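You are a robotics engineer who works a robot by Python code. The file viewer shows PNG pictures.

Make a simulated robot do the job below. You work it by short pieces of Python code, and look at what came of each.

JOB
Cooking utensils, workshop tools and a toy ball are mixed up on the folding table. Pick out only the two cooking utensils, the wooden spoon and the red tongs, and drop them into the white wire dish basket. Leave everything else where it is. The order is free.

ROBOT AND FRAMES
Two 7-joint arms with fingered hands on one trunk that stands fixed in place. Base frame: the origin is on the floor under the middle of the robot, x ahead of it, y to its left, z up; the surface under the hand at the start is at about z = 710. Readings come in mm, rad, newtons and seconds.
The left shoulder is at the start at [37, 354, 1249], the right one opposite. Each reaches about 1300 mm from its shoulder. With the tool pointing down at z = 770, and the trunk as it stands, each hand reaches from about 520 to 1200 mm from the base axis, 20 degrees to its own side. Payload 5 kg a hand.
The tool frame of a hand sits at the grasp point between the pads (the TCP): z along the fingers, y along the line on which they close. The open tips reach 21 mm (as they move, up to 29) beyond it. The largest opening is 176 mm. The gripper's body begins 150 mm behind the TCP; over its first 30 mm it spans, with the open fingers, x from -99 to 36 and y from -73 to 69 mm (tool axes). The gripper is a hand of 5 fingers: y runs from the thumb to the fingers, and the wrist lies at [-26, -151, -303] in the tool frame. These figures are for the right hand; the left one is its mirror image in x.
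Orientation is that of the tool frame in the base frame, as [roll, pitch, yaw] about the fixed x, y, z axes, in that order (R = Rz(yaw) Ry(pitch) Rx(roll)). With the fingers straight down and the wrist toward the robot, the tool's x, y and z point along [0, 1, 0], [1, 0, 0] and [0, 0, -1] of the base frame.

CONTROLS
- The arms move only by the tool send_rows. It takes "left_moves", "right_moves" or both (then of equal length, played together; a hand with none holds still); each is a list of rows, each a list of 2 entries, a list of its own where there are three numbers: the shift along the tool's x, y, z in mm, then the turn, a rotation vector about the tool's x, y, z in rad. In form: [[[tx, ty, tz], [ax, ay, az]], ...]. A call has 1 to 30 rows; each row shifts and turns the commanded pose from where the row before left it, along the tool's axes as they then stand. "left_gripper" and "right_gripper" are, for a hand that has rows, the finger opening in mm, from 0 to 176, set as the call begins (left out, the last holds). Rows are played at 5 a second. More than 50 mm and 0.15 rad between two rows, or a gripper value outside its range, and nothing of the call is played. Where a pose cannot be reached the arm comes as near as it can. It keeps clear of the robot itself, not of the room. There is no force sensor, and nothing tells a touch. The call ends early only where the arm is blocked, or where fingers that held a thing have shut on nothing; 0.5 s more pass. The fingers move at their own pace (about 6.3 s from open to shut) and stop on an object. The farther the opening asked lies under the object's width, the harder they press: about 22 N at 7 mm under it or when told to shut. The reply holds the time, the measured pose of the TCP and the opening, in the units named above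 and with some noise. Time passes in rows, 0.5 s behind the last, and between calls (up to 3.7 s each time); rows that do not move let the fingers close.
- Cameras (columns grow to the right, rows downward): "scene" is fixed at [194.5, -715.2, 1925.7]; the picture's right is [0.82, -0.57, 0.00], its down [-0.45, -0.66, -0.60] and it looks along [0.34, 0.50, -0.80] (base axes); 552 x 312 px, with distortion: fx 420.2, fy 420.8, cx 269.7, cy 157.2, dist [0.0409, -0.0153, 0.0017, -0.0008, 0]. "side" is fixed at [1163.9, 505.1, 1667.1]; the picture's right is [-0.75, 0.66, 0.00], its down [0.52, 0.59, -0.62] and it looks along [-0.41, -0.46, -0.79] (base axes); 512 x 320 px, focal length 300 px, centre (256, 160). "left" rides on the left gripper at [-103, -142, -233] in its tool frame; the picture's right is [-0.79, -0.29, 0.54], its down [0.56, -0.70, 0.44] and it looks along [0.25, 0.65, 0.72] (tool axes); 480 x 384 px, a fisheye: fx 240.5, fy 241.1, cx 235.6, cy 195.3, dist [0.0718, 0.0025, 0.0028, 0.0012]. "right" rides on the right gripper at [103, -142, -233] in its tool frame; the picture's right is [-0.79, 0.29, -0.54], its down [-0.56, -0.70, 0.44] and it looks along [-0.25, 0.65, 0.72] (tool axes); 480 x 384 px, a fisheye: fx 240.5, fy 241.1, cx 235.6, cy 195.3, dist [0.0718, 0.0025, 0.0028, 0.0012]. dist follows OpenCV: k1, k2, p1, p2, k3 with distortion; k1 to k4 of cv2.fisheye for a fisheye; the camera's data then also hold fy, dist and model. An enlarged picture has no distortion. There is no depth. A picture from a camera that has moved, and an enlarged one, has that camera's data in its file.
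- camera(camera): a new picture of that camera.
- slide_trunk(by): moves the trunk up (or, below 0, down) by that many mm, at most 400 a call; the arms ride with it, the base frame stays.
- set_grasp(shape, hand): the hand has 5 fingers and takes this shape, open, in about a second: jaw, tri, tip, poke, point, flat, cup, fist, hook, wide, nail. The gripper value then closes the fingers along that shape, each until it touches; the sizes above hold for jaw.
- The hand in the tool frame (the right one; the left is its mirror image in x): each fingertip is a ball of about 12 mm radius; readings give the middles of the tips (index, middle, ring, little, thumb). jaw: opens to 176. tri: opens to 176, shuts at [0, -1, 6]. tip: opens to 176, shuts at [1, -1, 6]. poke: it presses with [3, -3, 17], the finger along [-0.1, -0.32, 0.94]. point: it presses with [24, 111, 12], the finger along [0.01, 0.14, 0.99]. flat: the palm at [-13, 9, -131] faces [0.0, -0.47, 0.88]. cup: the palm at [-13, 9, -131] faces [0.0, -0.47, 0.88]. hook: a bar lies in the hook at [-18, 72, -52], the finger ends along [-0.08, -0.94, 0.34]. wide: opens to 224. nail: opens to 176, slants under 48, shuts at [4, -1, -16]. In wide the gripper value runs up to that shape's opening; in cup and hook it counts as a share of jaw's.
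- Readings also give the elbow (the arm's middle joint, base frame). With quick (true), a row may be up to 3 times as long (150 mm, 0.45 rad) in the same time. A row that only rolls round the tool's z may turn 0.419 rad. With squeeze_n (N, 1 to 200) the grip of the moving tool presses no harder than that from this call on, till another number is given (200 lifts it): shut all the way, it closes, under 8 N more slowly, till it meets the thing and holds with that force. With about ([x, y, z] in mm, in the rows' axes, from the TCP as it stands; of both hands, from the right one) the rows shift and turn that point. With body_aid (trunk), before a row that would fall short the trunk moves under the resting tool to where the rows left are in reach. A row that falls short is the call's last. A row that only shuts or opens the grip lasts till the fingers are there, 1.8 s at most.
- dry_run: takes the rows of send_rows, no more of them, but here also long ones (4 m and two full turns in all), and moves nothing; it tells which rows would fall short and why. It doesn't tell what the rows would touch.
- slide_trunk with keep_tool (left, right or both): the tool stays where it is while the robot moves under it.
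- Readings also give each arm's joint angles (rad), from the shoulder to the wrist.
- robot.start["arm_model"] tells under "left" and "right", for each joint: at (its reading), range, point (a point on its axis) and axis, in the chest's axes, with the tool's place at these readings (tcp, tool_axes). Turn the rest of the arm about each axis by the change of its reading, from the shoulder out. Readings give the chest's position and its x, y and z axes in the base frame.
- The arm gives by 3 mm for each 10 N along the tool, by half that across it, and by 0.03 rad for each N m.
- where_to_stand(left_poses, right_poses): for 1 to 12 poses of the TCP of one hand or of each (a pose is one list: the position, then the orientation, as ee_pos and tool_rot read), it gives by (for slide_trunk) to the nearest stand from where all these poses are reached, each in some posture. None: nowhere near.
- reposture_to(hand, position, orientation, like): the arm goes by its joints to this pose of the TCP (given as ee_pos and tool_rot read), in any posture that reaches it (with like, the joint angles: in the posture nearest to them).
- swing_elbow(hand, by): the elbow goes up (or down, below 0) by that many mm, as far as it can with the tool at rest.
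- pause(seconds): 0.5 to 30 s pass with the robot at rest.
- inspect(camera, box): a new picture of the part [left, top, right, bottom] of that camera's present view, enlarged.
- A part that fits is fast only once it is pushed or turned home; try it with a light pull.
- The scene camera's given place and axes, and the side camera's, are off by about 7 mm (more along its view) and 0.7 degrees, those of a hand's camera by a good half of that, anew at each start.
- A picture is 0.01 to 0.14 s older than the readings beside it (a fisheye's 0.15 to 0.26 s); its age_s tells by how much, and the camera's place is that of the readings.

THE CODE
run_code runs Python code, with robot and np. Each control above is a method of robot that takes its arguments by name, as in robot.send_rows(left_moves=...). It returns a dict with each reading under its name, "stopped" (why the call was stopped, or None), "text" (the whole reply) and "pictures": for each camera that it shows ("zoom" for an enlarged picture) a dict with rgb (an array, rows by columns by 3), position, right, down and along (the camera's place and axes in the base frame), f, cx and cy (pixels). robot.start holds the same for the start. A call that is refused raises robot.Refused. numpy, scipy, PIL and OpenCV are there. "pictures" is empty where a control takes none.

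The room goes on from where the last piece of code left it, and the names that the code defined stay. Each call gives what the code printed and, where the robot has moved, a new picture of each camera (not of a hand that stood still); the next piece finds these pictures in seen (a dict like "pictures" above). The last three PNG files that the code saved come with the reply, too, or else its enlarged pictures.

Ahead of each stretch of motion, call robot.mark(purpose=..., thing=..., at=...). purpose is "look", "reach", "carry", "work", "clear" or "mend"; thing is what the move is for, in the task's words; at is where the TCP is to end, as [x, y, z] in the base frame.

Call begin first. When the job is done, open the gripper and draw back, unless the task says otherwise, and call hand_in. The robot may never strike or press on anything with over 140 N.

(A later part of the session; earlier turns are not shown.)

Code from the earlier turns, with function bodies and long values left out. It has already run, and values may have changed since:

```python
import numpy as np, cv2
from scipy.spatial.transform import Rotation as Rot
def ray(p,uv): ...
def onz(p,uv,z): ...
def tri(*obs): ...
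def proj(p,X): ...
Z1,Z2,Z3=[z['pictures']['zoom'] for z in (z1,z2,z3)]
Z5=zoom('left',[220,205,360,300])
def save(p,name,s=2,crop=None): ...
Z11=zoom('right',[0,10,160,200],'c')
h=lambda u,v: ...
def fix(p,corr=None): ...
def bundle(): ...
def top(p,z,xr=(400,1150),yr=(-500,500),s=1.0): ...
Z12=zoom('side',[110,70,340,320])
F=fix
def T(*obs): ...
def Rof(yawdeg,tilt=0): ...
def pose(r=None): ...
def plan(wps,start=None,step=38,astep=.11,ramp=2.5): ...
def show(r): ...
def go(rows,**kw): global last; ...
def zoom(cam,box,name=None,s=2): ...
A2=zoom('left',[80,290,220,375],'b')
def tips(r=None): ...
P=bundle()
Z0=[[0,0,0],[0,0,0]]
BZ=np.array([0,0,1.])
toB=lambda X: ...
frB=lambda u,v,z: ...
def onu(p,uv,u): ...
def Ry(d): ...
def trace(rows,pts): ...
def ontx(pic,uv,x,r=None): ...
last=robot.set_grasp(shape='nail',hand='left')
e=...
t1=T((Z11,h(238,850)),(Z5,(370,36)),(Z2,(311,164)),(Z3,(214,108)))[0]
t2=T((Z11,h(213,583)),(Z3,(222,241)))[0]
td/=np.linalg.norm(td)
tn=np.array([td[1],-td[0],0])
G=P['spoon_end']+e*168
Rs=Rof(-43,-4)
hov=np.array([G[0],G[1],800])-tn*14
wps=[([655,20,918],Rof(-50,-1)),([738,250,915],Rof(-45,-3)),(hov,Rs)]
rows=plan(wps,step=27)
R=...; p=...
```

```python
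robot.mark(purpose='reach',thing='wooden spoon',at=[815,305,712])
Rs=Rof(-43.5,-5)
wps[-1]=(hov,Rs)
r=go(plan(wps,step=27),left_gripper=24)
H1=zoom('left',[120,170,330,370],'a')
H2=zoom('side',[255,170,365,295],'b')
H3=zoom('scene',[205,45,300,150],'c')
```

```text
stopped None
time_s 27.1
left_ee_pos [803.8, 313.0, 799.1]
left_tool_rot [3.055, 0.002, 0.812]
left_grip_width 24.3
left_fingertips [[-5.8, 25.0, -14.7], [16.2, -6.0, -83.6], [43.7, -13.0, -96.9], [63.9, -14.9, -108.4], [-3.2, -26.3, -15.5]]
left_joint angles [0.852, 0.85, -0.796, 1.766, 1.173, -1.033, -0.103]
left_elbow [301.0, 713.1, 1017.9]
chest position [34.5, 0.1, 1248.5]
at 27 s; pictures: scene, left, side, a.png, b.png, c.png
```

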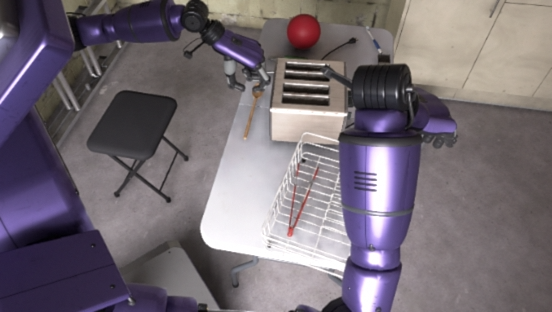

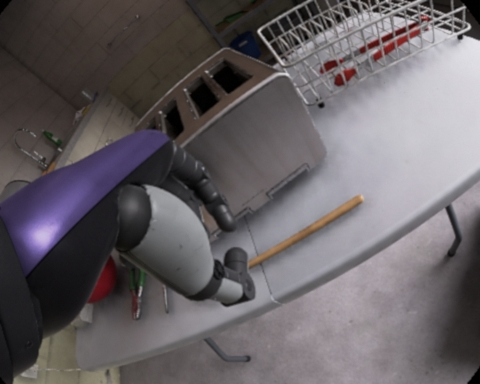

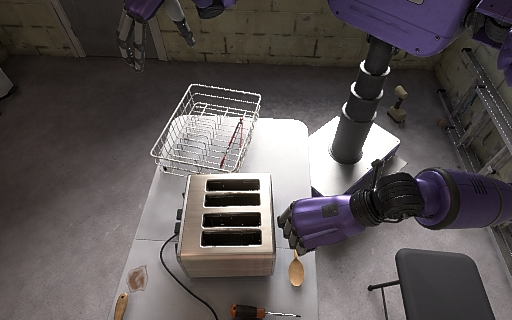

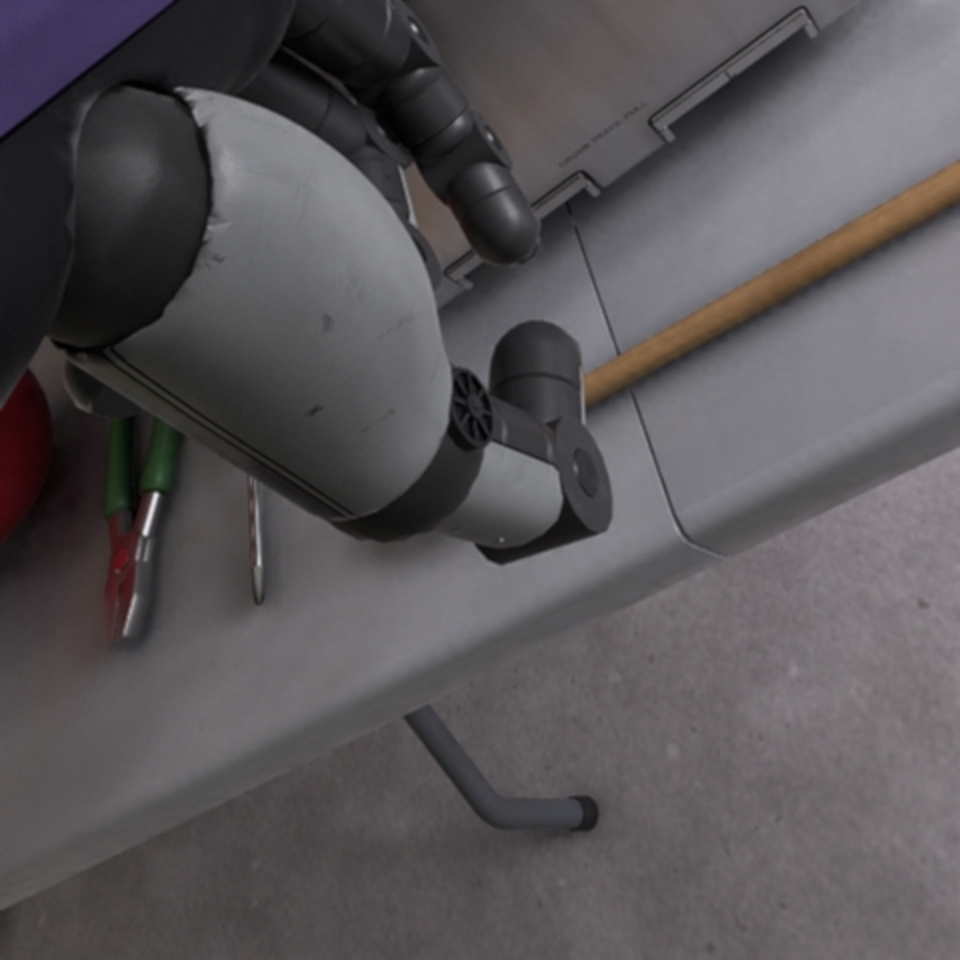

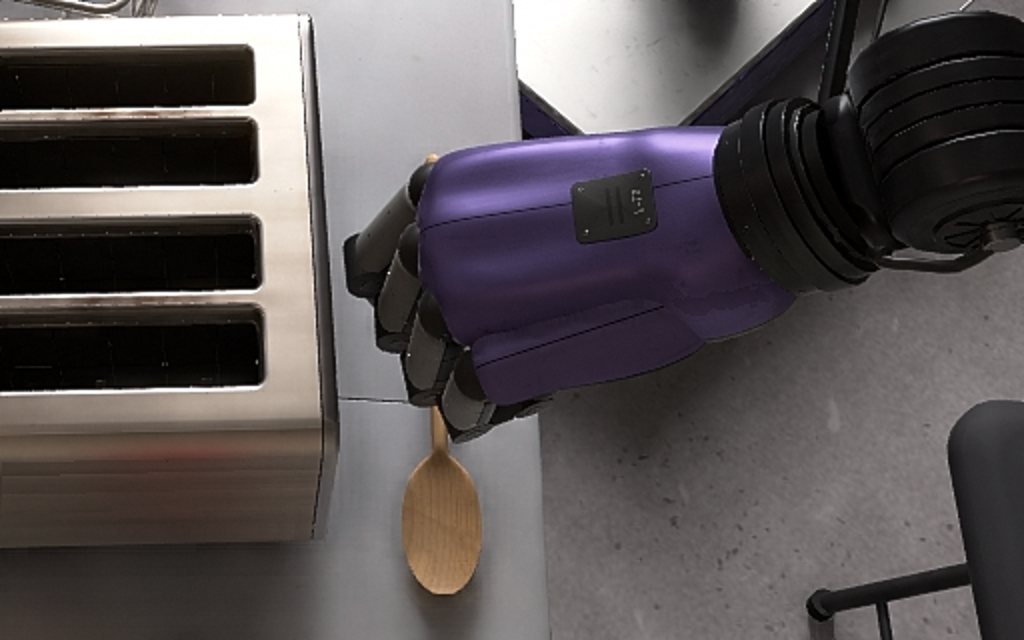

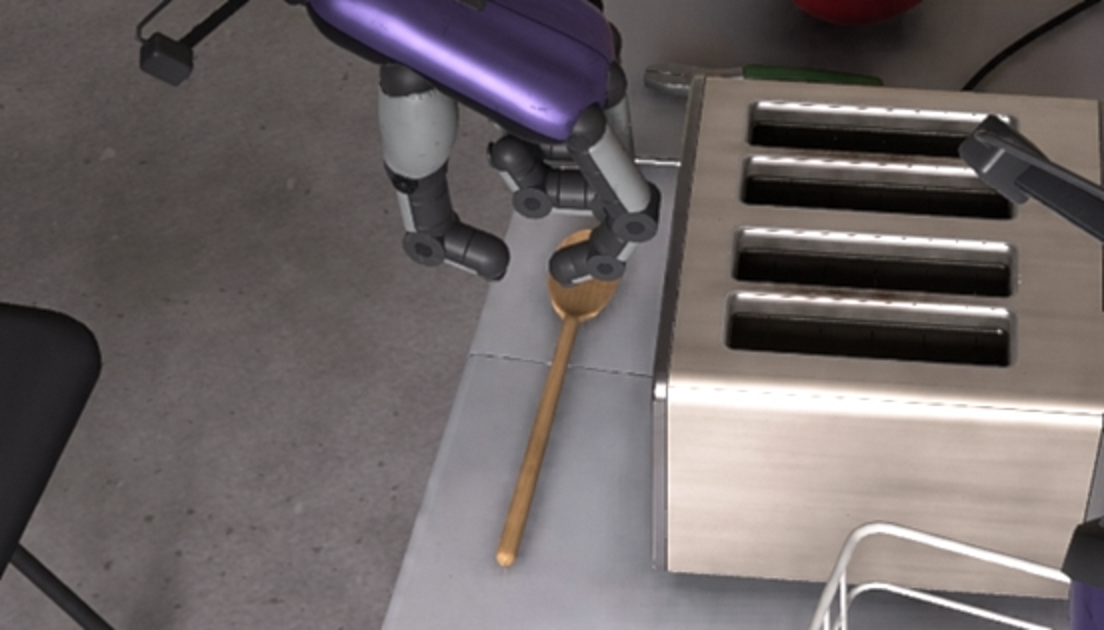

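```python
p,R=pose()
for n,o in dict(pip=((H3,h(636,227)),(H1,h(418,30))),dip=((H3,h(605,268)),(H1,h(491,138))),tip_ip=((H3,h(423,249)),(H1,h(586,472))),itip=((H3,h(568,266)),(H1,h(503,228))),ttip=((H3,h(490,260)),(H1,h(537,360))),nail=((H3,h(566,285)),(H1,h(530,258)))).items():
    x,er=T(*o);print(n,x,er,R.T@(x-p),(x-p)@tn)
for z in (850,865,880): 
    x=onz(F(H2),h(343,255),z);print(z,R.T@(x-p),(x-p)@tn,(x-G)@tn)
print('toaster',[(z,round((onz(F(H2),h(*uv),z)-G)@tn,1),round((onz(F(H2),h(*uv),z)-G)@td)) for uv,z in (((314,40),875),((329,260),875),((339,400),875),((339,400),860),((326,525),725))])
print('toaster3',[(z,round((onz(F(H3),h(*uv),z)-G)@tn,1),round((onz(F(H3),h(*uv),z)-G)@td)) for uv,z in (((653,385),875),((690,100),875),((652,555),725))])
for o in (((H1,h(804,10)),(Z5,(355,134)),(A2,h(505,133))),((H1,h(651,122)),(Z5,(253,124)),(A2,h(365,243))),((H1,h(582,173)),(Z5,(212,121)),(A2,h(301,296)))):
    x,er=T(*o);print('tray',x,er,(x-G)@tn,(x-G)@td)
en=np.array([e[1],-e[0],0])
for uv in ((600,384),(750,300),(930,199)): 
    print([((onz(F(H1),h(*uv),z)-G)@np.stack([e,en],1)).round(1) for z in (712,714,716)])
for uv in ((440,420),(440,445)): print('side',(onz(F(H2),h(*uv),715)-G)@np.stack([e,en],1))
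for uv in ((561,365),(540,440)): print('scene',(onz(F(H3),h(*uv),714)-G)@np.stack([e,en],1))
print('seam',T((H1,h(686,538)),(A2,h(304,780)),(Z5,(150,288)),(H3,h(471,354))))
H4=zoom('scene',[225,65,285,100],'a')
H5=zoom('side',[262,200,312,250],'b')
H6=zoom('left',[185,180,285,300],'c')
```

```text
pip [841.179 249.987 866.261] [1.1, 1.1] [-20.143  76.021 -60.774] 68.86505967598328
dip [828.93  266.512 827.086] [0.5, 0.5] [-16.5    52.452 -23.505] 48.914332222916464
tip_ip [746.975 350.393 822.178] [0.5, 0.5] [-12.01  -64.719 -28.759] -67.64945070660885
itip [817.9   292.393 814.577] [0.5, 0.5] [ -5.284  25.657 -13.297] 23.971132563450166
ttip [782.638 327.868 812.371] [0.5, 0.5] [ -3.798 -24.344 -15.426] -25.791061973095918
nail [817.636 295.094 796.538] [0.3, 0.3] [-3.469 22.054  4.493] 22.053857947674103
850 [-19.469  86.569 -43.537] 80.87867121240805 66.99792284872096
865 [-11.978  88.692 -58.425] 82.243757997825 68.36300963413791
880 [ -4.487  90.816 -73.312] 83.60884478324199 69.7280964195549
toaster [(875, np.float64(76.5), -161), (875, np.float64(77.4), -10), (875, np.float64(77.7), 71), (860, np.float64(76.5), 65), (725, np.float64(79.0), 90)]
toaster3 [(875, np.float64(77.6), -164), (875, np.float64(79.7), 86), (725, np.float64(76.6), -164)]
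tray [787.059 150.493 741.294] [0.3, 0.4, 0.3] 76.24867656580372 -136.6552659327206
tray [837.191 210.229 741.464] [0.6, 0.7, 0.6] 77.11769371608807 -58.675205590195645
tray [859.788 238.763 741.833] [0.7, 0.6, 0.9] 76.49030063502083 -22.282832151471627
[array([19.7,  3.2]), array([18.9,  2. ]), array([18.1,  0.8])]
[array([-50.8,   2.8]), array([-51.1,   1.6]), array([-51.5,   0.4])]
[array([-126.5,    2.4]), array([-126.3,    1.3]), array([-126.2,    0.1])]
side [24.117 -0.695]
side [40.246 -0.4  ]
scene [4.814 0.968]
scene [-63.979   1.114]
seam (array([776.75 , 355.542, 707.436]), [1.5, 0.2, 0.8, 1.3])
at 27 s; pictures: a.png, b.png, c.png
```

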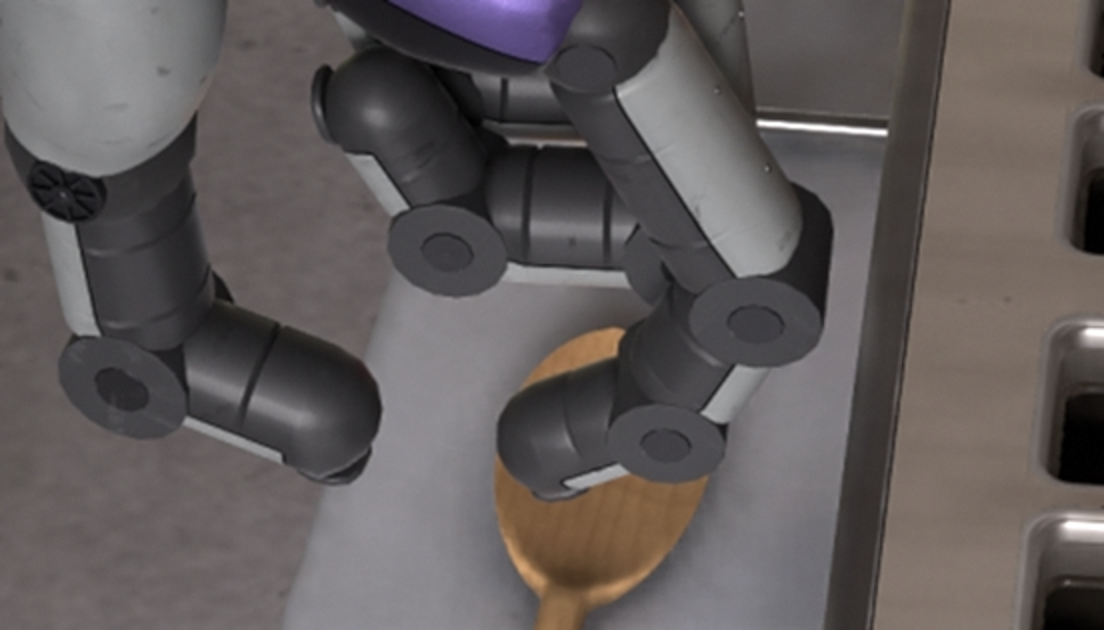

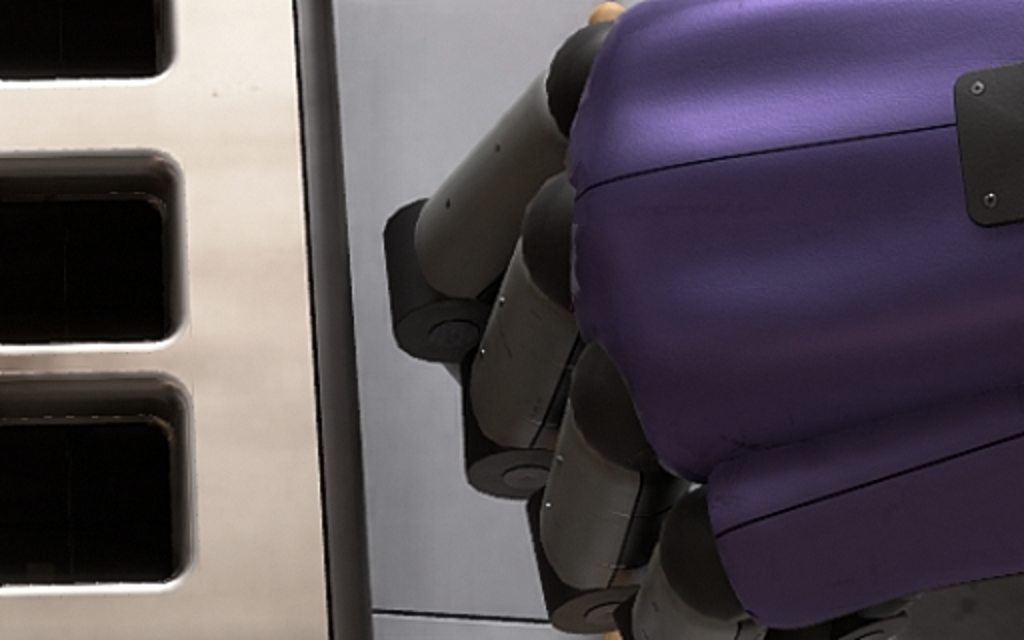

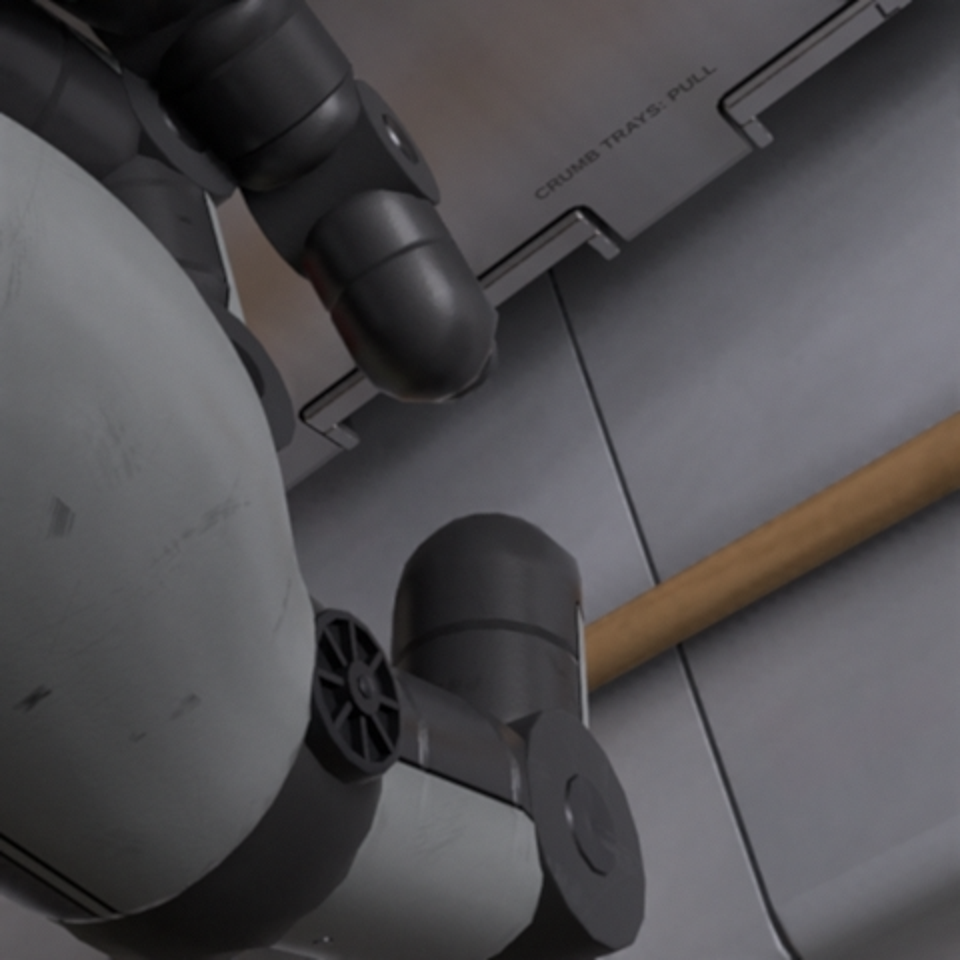

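```python
Rs=Rof(-44.5,-10)
Hc=P['spoon_end']+e*160+en*0.6
it=np.array([-5.5,22,-14.7]);th=np.array([-3.2,-23.3,-15.5])
g=Hc+en*19-Rs@it; g+=e*((Hc-(g+Rs@((it+th)/2)))@e); g[2]=722
print(Hc,g)
pipc=np.array([-9,74,-61.])
rows=plan([(g,Rs)],step=16,astep=.03,ramp=2)
p,R=pose()
for t,w in rows:
    p=p+R@t;R=R@Rot.from_rotvec(w).as_matrix();print(p.round(),((p+R@pipc-G)@tn+13).round(1))
r=go(rows,left_gripper=18)
H4=zoom('scene',[220,70,290,125],'a')
H5=zoom('side',[255,195,315,255],'b')
H6=zoom('left',[185,180,305,300],'c')
print((tips()[[0,4]]-Hc)@np.stack([e,en,BZ],1))
```

```text
[809.579 298.402 714.319] [812.587 301.633 722.   ]
[804. 312. 794.] 67.3
[806. 310. 781.] 68.6
[807. 308. 767.] 69.9
[809. 306. 754.] 71.3
[811. 304. 740.] 72.6
[812. 302. 728.] 73.8
[813. 302. 722.] 74.4
stopped None
time_s 29.1
left_ee_pos [811.4, 301.0, 723.4]
left_tool_rot [2.965, 0.004, 0.789]
left_grip_width 18.4
left_fingertips [[-5.1, 21.5, -15.1], [16.9, -6.8, -83.1], [43.7, -13.0, -96.9], [63.8, -13.7, -108.8], [-2.6, -23.0, -16.9]]
left_joint angles [0.731, 0.824, -0.792, 1.698, 1.175, -0.841, -0.225]
left_elbow [280.7, 698.0, 980.3]
chest position [34.5, 0.3, 1248.5]
[[ -1.537  17.972  27.744]
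 [  0.889 -26.147  21.688]]
at 29 s; pictures: scene, left, side, a.png, b.png, c.png
```

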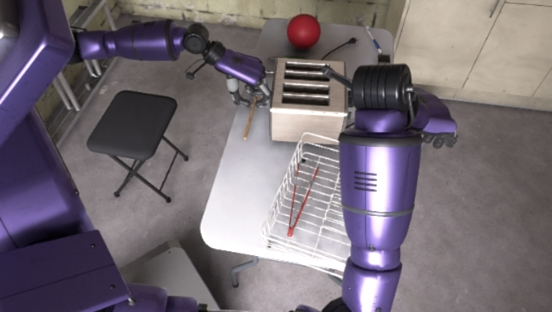

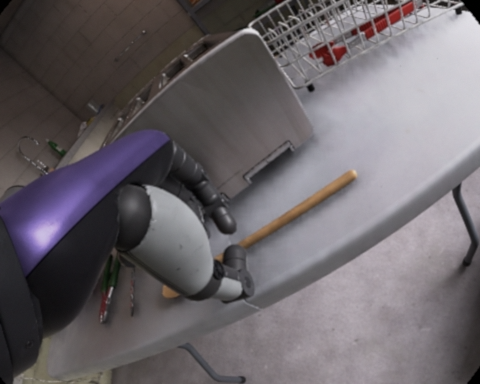

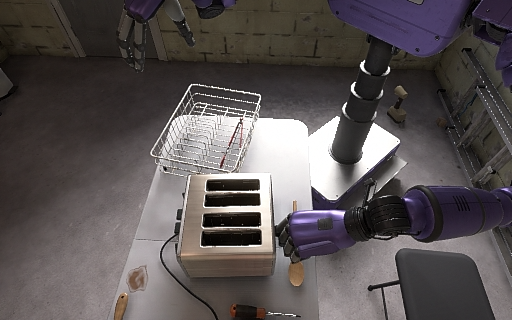

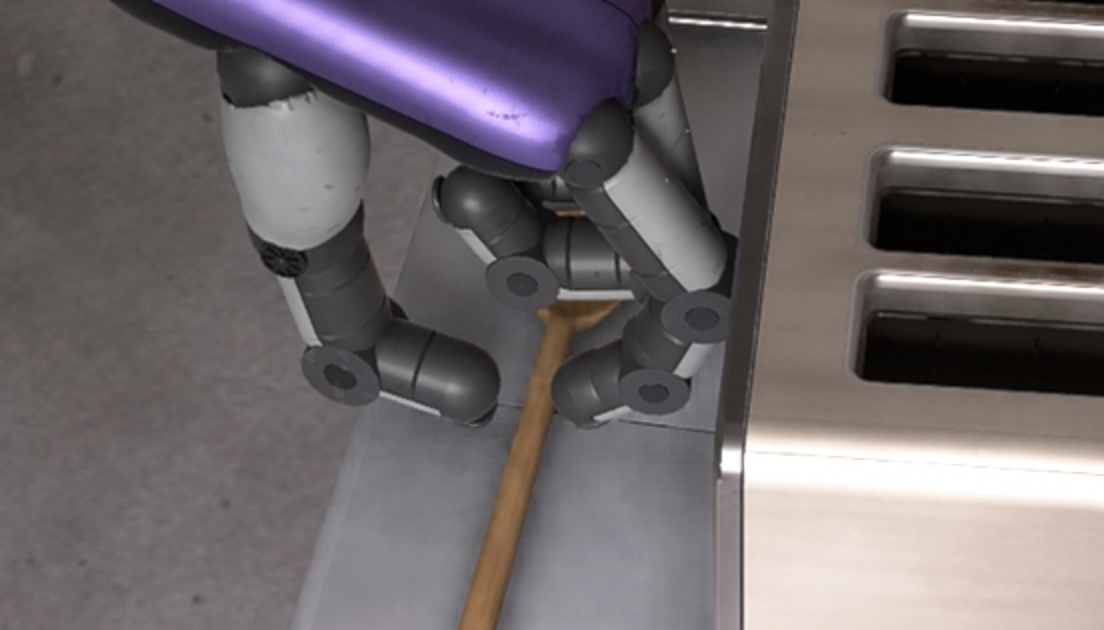

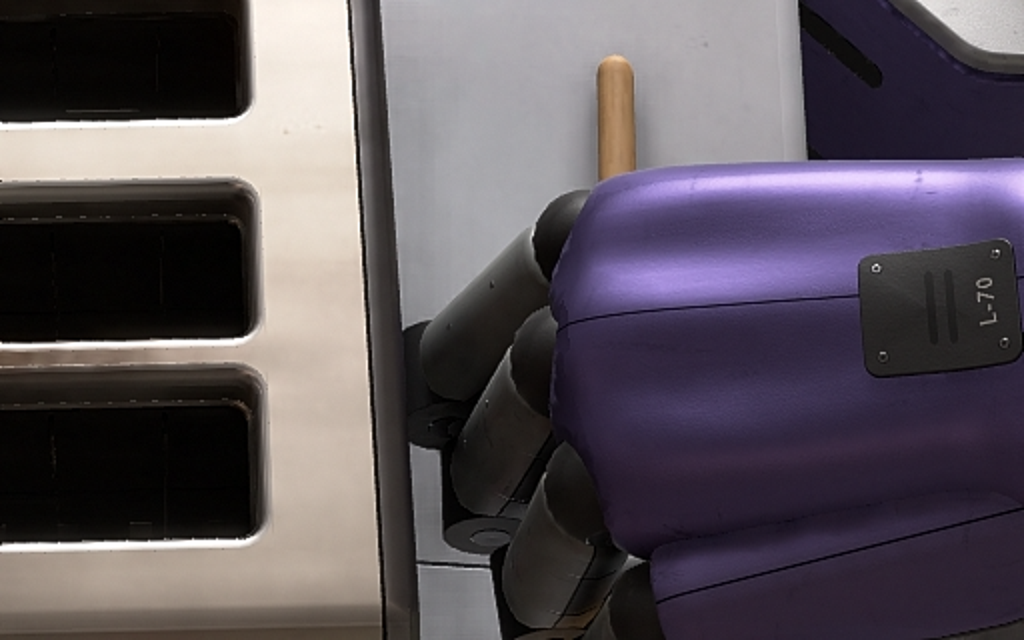

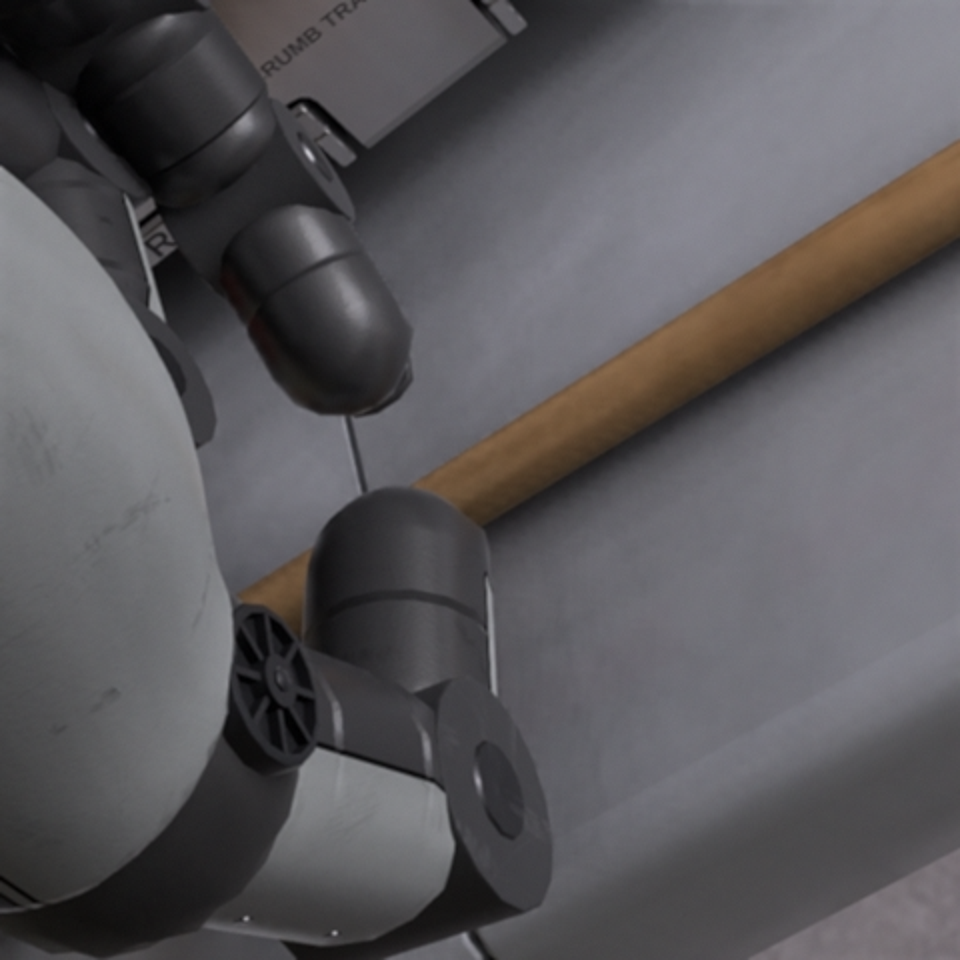

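```python
M=np.stack([e,en,BZ],1)
print([((onz(F(H6),h(600,412),z)-Hc)@M).round(1) for z in (712,714,716)],(onz(F(H4),h(533,430),714)-Hc)@M)
x,er=T((H4,h(589,388)),(H6,h(335,340)));print((x-Hc)@M,er)
x,er=T((H4,h(464,382)),(H6,h(400,570)));print((x-Hc)@M,er)
p,R=pose()
rows=[[(R.T@np.array(d)).tolist(),[0,0,0]] for d in (en*.5+[0,0,-8],[0,0,-6],[0,0,-3])]
r=go(rows);print((tips()[[0,4]]-Hc)@M)
r=go([Z0],left_gripper=0,squeeze_n=5);print((tips()[[0,4]]-Hc)@M)
H4=zoom('scene',[220,70,290,145],'a')
H6=zoom('left',[185,180,305,300],'c')
```

```text
[array([-29.1,   2.9,  -2.3]), array([-29.8,   1.2,  -0.3]), array([-30.4,  -0.6,   1.7])] [ 3.143 -0.271 -0.319]
[ 0.375 20.669 26.546] [0.4, 0.4]
[  0.602 -23.212  21.71 ] [0.1, 0.1]
stopped None
time_s 30.1
left_ee_pos [812.3, 300.3, 709.7]
left_tool_rot [2.97, 0.004, 0.792]
left_grip_width 19.2
left_fingertips [[-7.2, 22.2, -14.0], [16.9, -6.8, -83.1], [43.7, -13.0, -96.9], [63.8, -13.7, -108.8], [-3.0, -21.6, -17.9]]
left_joint angles [0.726, 0.812, -0.799, 1.677, 1.168, -0.833, -0.236]
left_elbow [280.9, 697.3, 977.5]
chest position [34.2, -0.1, 1249.0]
[[ -3.646  20.094  12.995]
 [  0.39  -23.734   9.342]]
stopped None
time_s 31.4
left_ee_pos [812.6, 298.8, 708.1]
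left_tool_rot [2.967, 0.006, 0.791]
left_grip_width 5.1
left_fingertips [[-4.8, 11.7, -14.3], [15.3, -6.8, -91.0], [43.5, -12.7, -103.7], [62.5, -12.5, -114.1], [-2.7, -18.0, -18.5]]
left_joint angles [0.724, 0.81, -0.798, 1.677, 1.168, -0.829, -0.236]
left_elbow [279.1, 699.0, 976.2]
chest position [34.4, -0.1, 1248.9]
[[ -2.148  10.908   9.925]
 [ -0.107 -19.07    8.889]]
at 31 s; pictures: scene, left, side, a.png, c.png
```

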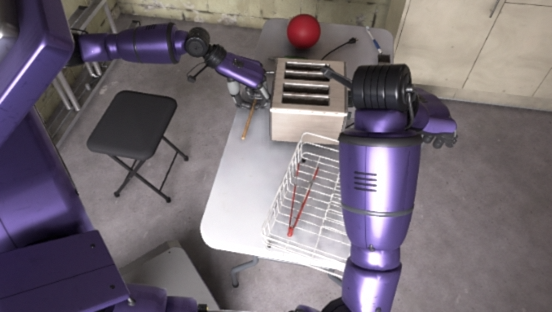

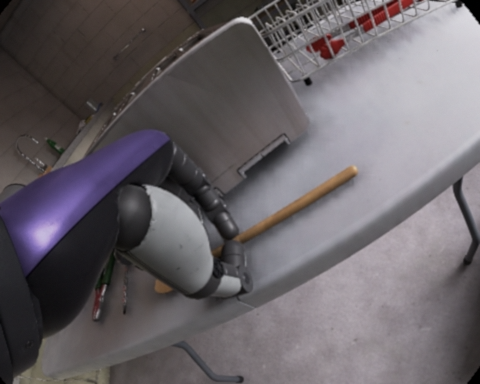

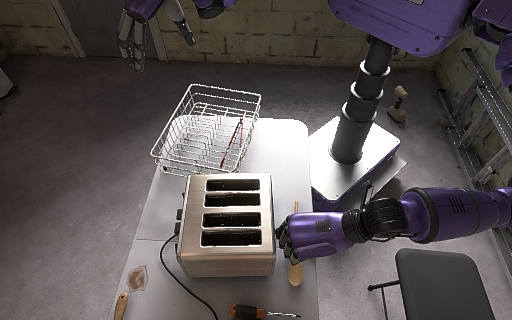

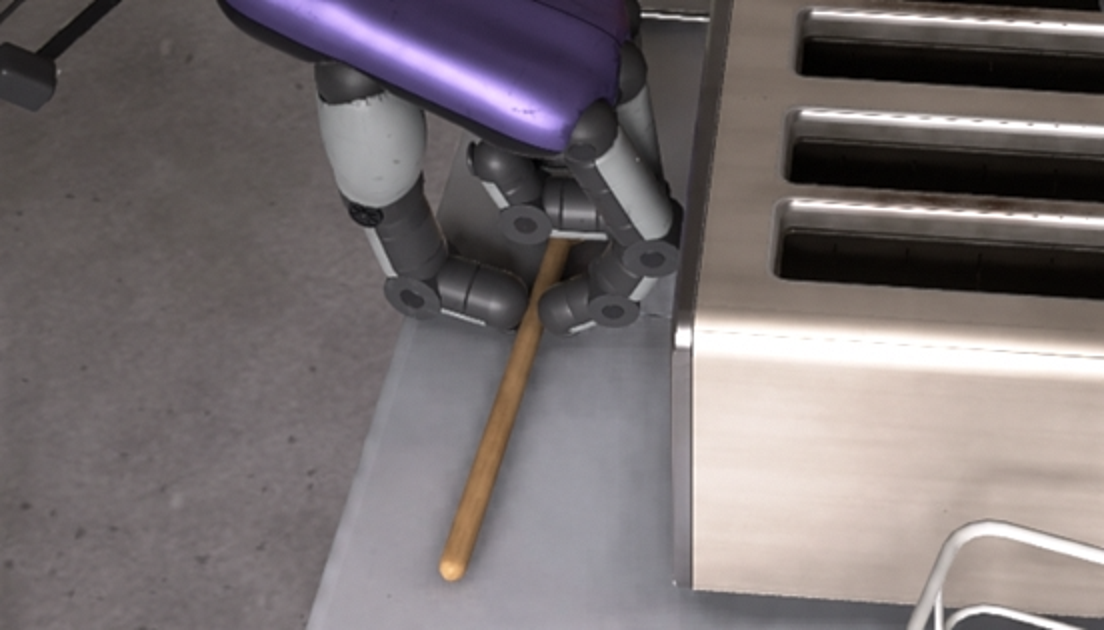

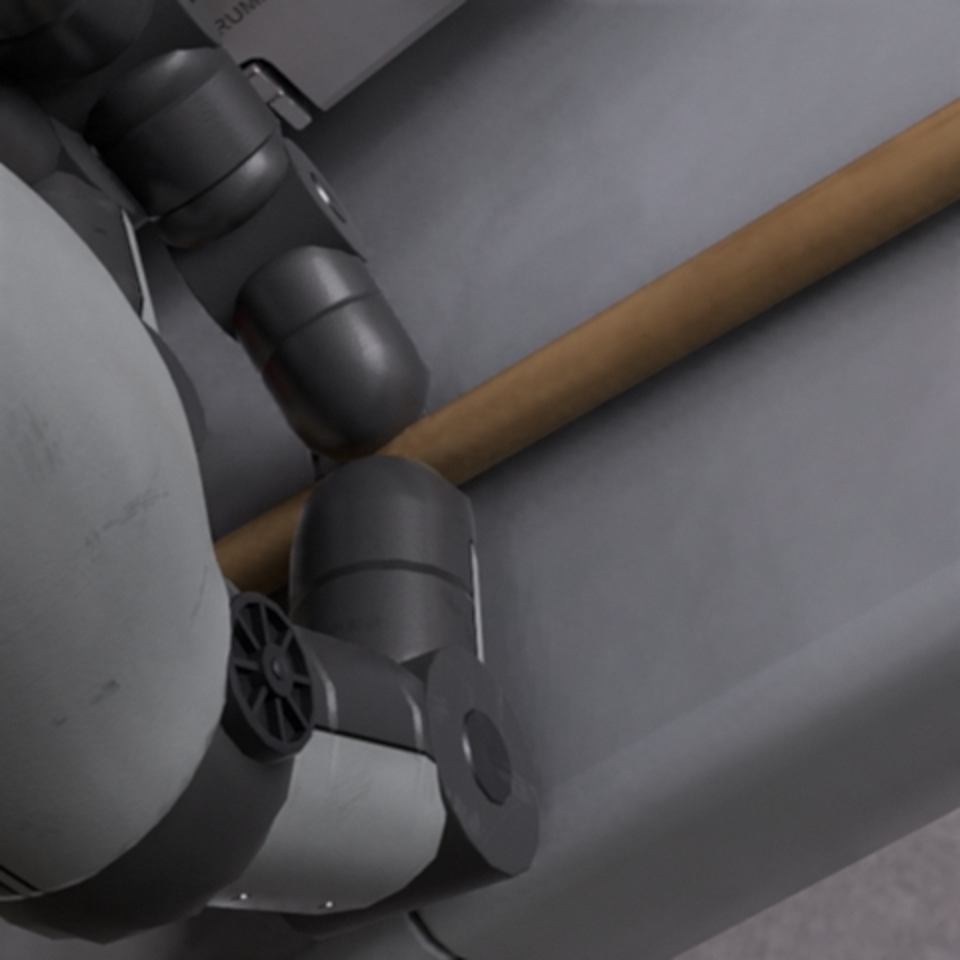

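```python
robot.mark(purpose='carry',thing='wooden spoon',at=frB(10,-65,775).round().tolist())
p,R=pose()
rows=[[(R.T@(np.array([0,0,8.])-tn*k)).tolist(),[0,0,0]] for k in (0,.5,1,1,1,1)]
r=go(rows);print((tips()[[0,4]]-Hc)@M)
J1=zoom('scene',[215,60,300,150],'a')
J2=zoom('left',[130,140,380,320],'b')
J3=zoom('side',[255,180,345,295],'c')
```

```text
stopped None
time_s 33.1
left_ee_pos [807.7, 304.2, 750.8]
left_tool_rot [2.967, 0.004, 0.789]
left_grip_width 1.6
left_fingertips [[-4.8, 11.7, -14.3], [14.4, -2.8, -99.5], [44.3, -8.8, -112.1], [64.5, -9.7, -121.9], [-2.9, -16.6, -16.7]]
left_joint angles [0.75, 0.841, -0.777, 1.735, 1.176, -0.878, -0.195]
left_elbow [277.7, 710.9, 993.3]
chest position [34.5, 0.5, 1248.6]
[[ -1.237   3.618  52.615]
 [  0.639 -24.665  50.055]]
at 33 s; pictures: scene, left, side, a.png, b.png, c.png
```

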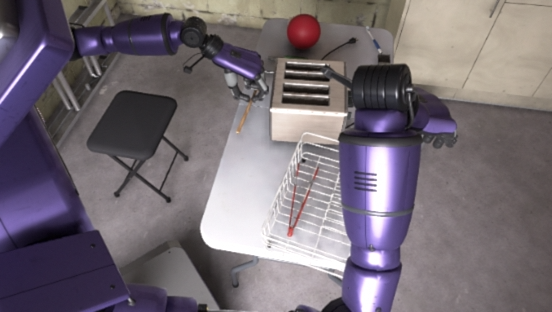

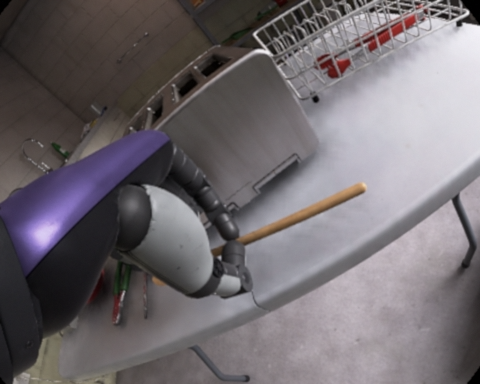

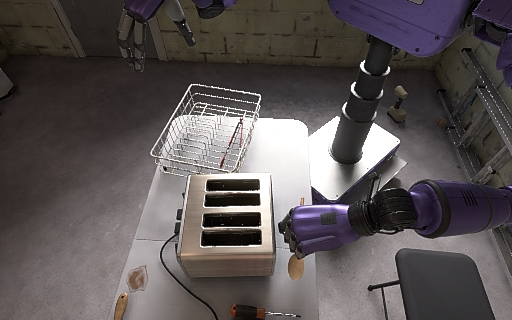

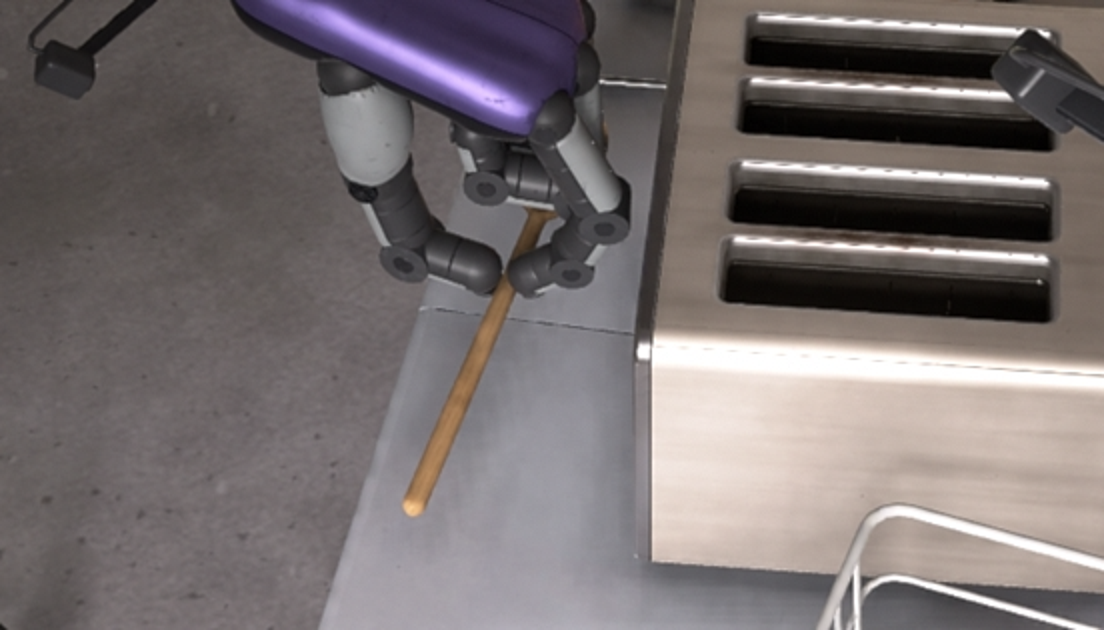

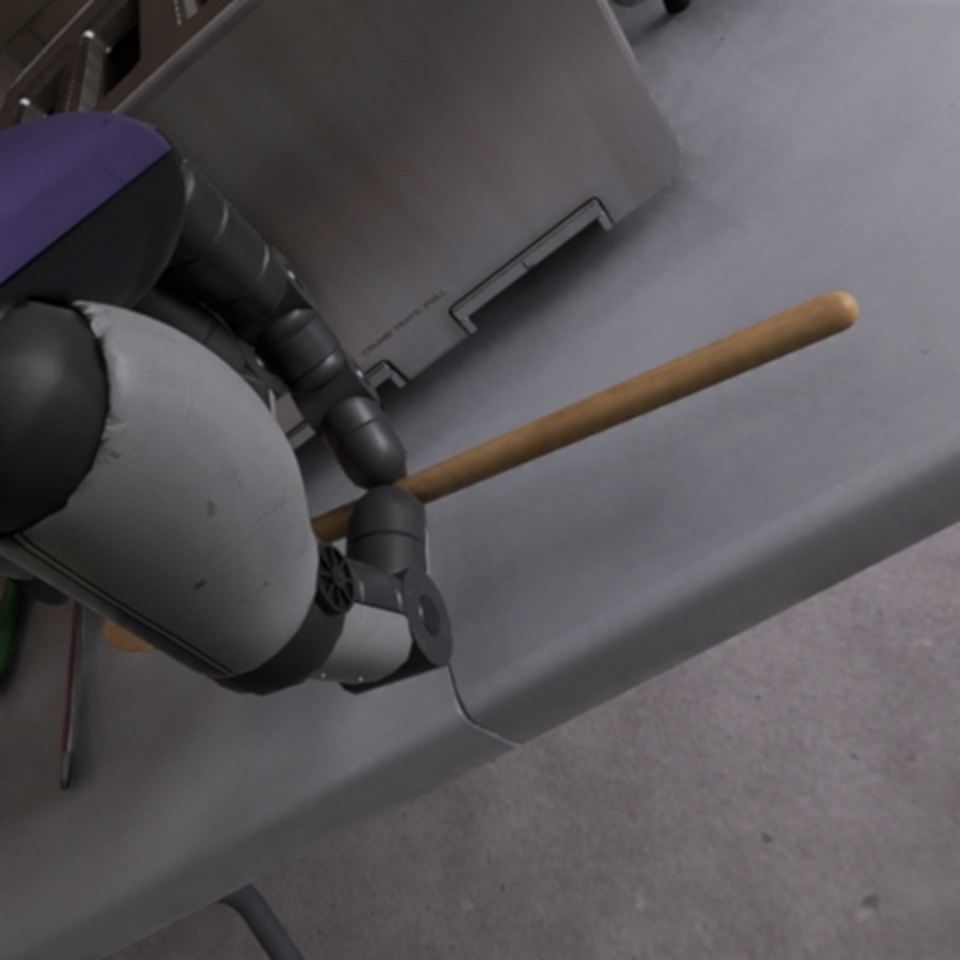

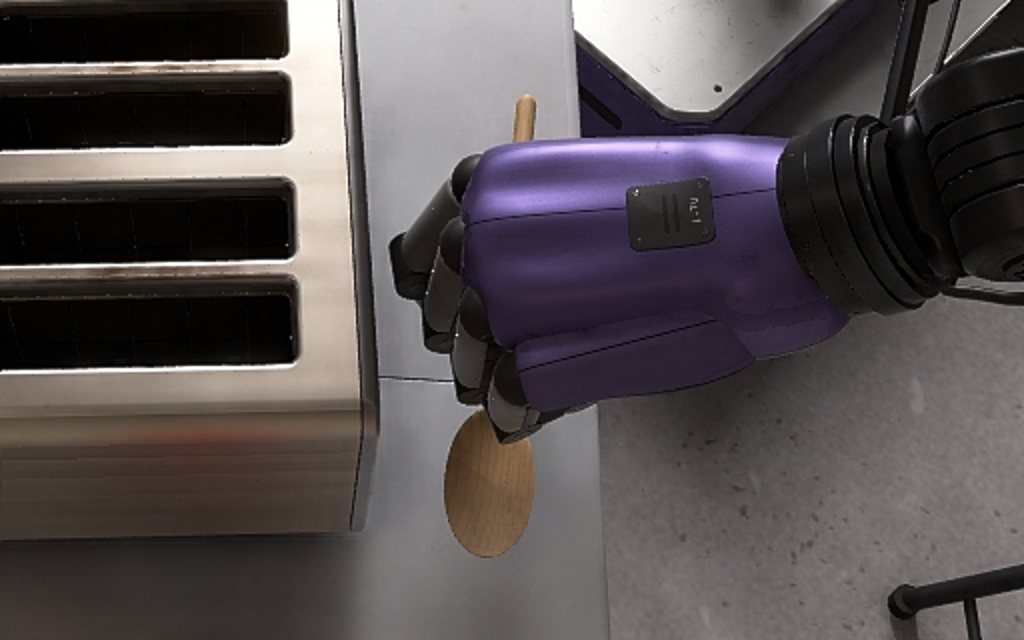

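```python
p,R=pose();SP={}
x,er=T((J1,h(413,511)),(J2,h(850,307)),(J3,h(527,97)));SP['end']=R.T@(x-p);print(x,er,SP['end']);xe=x
# spoon axis as the meet of two view planes
def plane(pic,a,b):
    o,d1=ray(F(pic),h(*a));o,d2=ray(F(pic),h(*b));n=np.cross(d1,d2);return n/np.linalg.norm(n)
N=np.array([plane(J1,(414,508),(535,222)),plane(J2,(840,310),(322,528)),plane(J3,(527,100),(486,556))])
ax=np.linalg.svd(N)[2][-1];ax*=np.sign(ax[0]);print(ax,R.T@ax)
SP['tip']=R.T@(xe+ax*300-p);SP['pinch']=R.T@(xe+ax*160-p);print(SP)
K1=zoom('right',[0,165,120,384],'a');K2=zoom('side',[185,80,300,185],'b');K3=zoom('scene',[255,140,345,260],'c')
```

```text
[679.262 203.21  740.352] [0.7, 0.9, 0.8] [-162.116  -21.617    7.455]
[0.779 0.619 0.095] [ 0.988  0.132 -0.078]
{'end': array([-162.116,  -21.617,    7.455]), 'tip': array([134.338,  18.034, -15.838]), 'pinch': array([-4.007, -0.47 , -4.968])}
at 33 s; pictures: a.png, b.png, c.png
```

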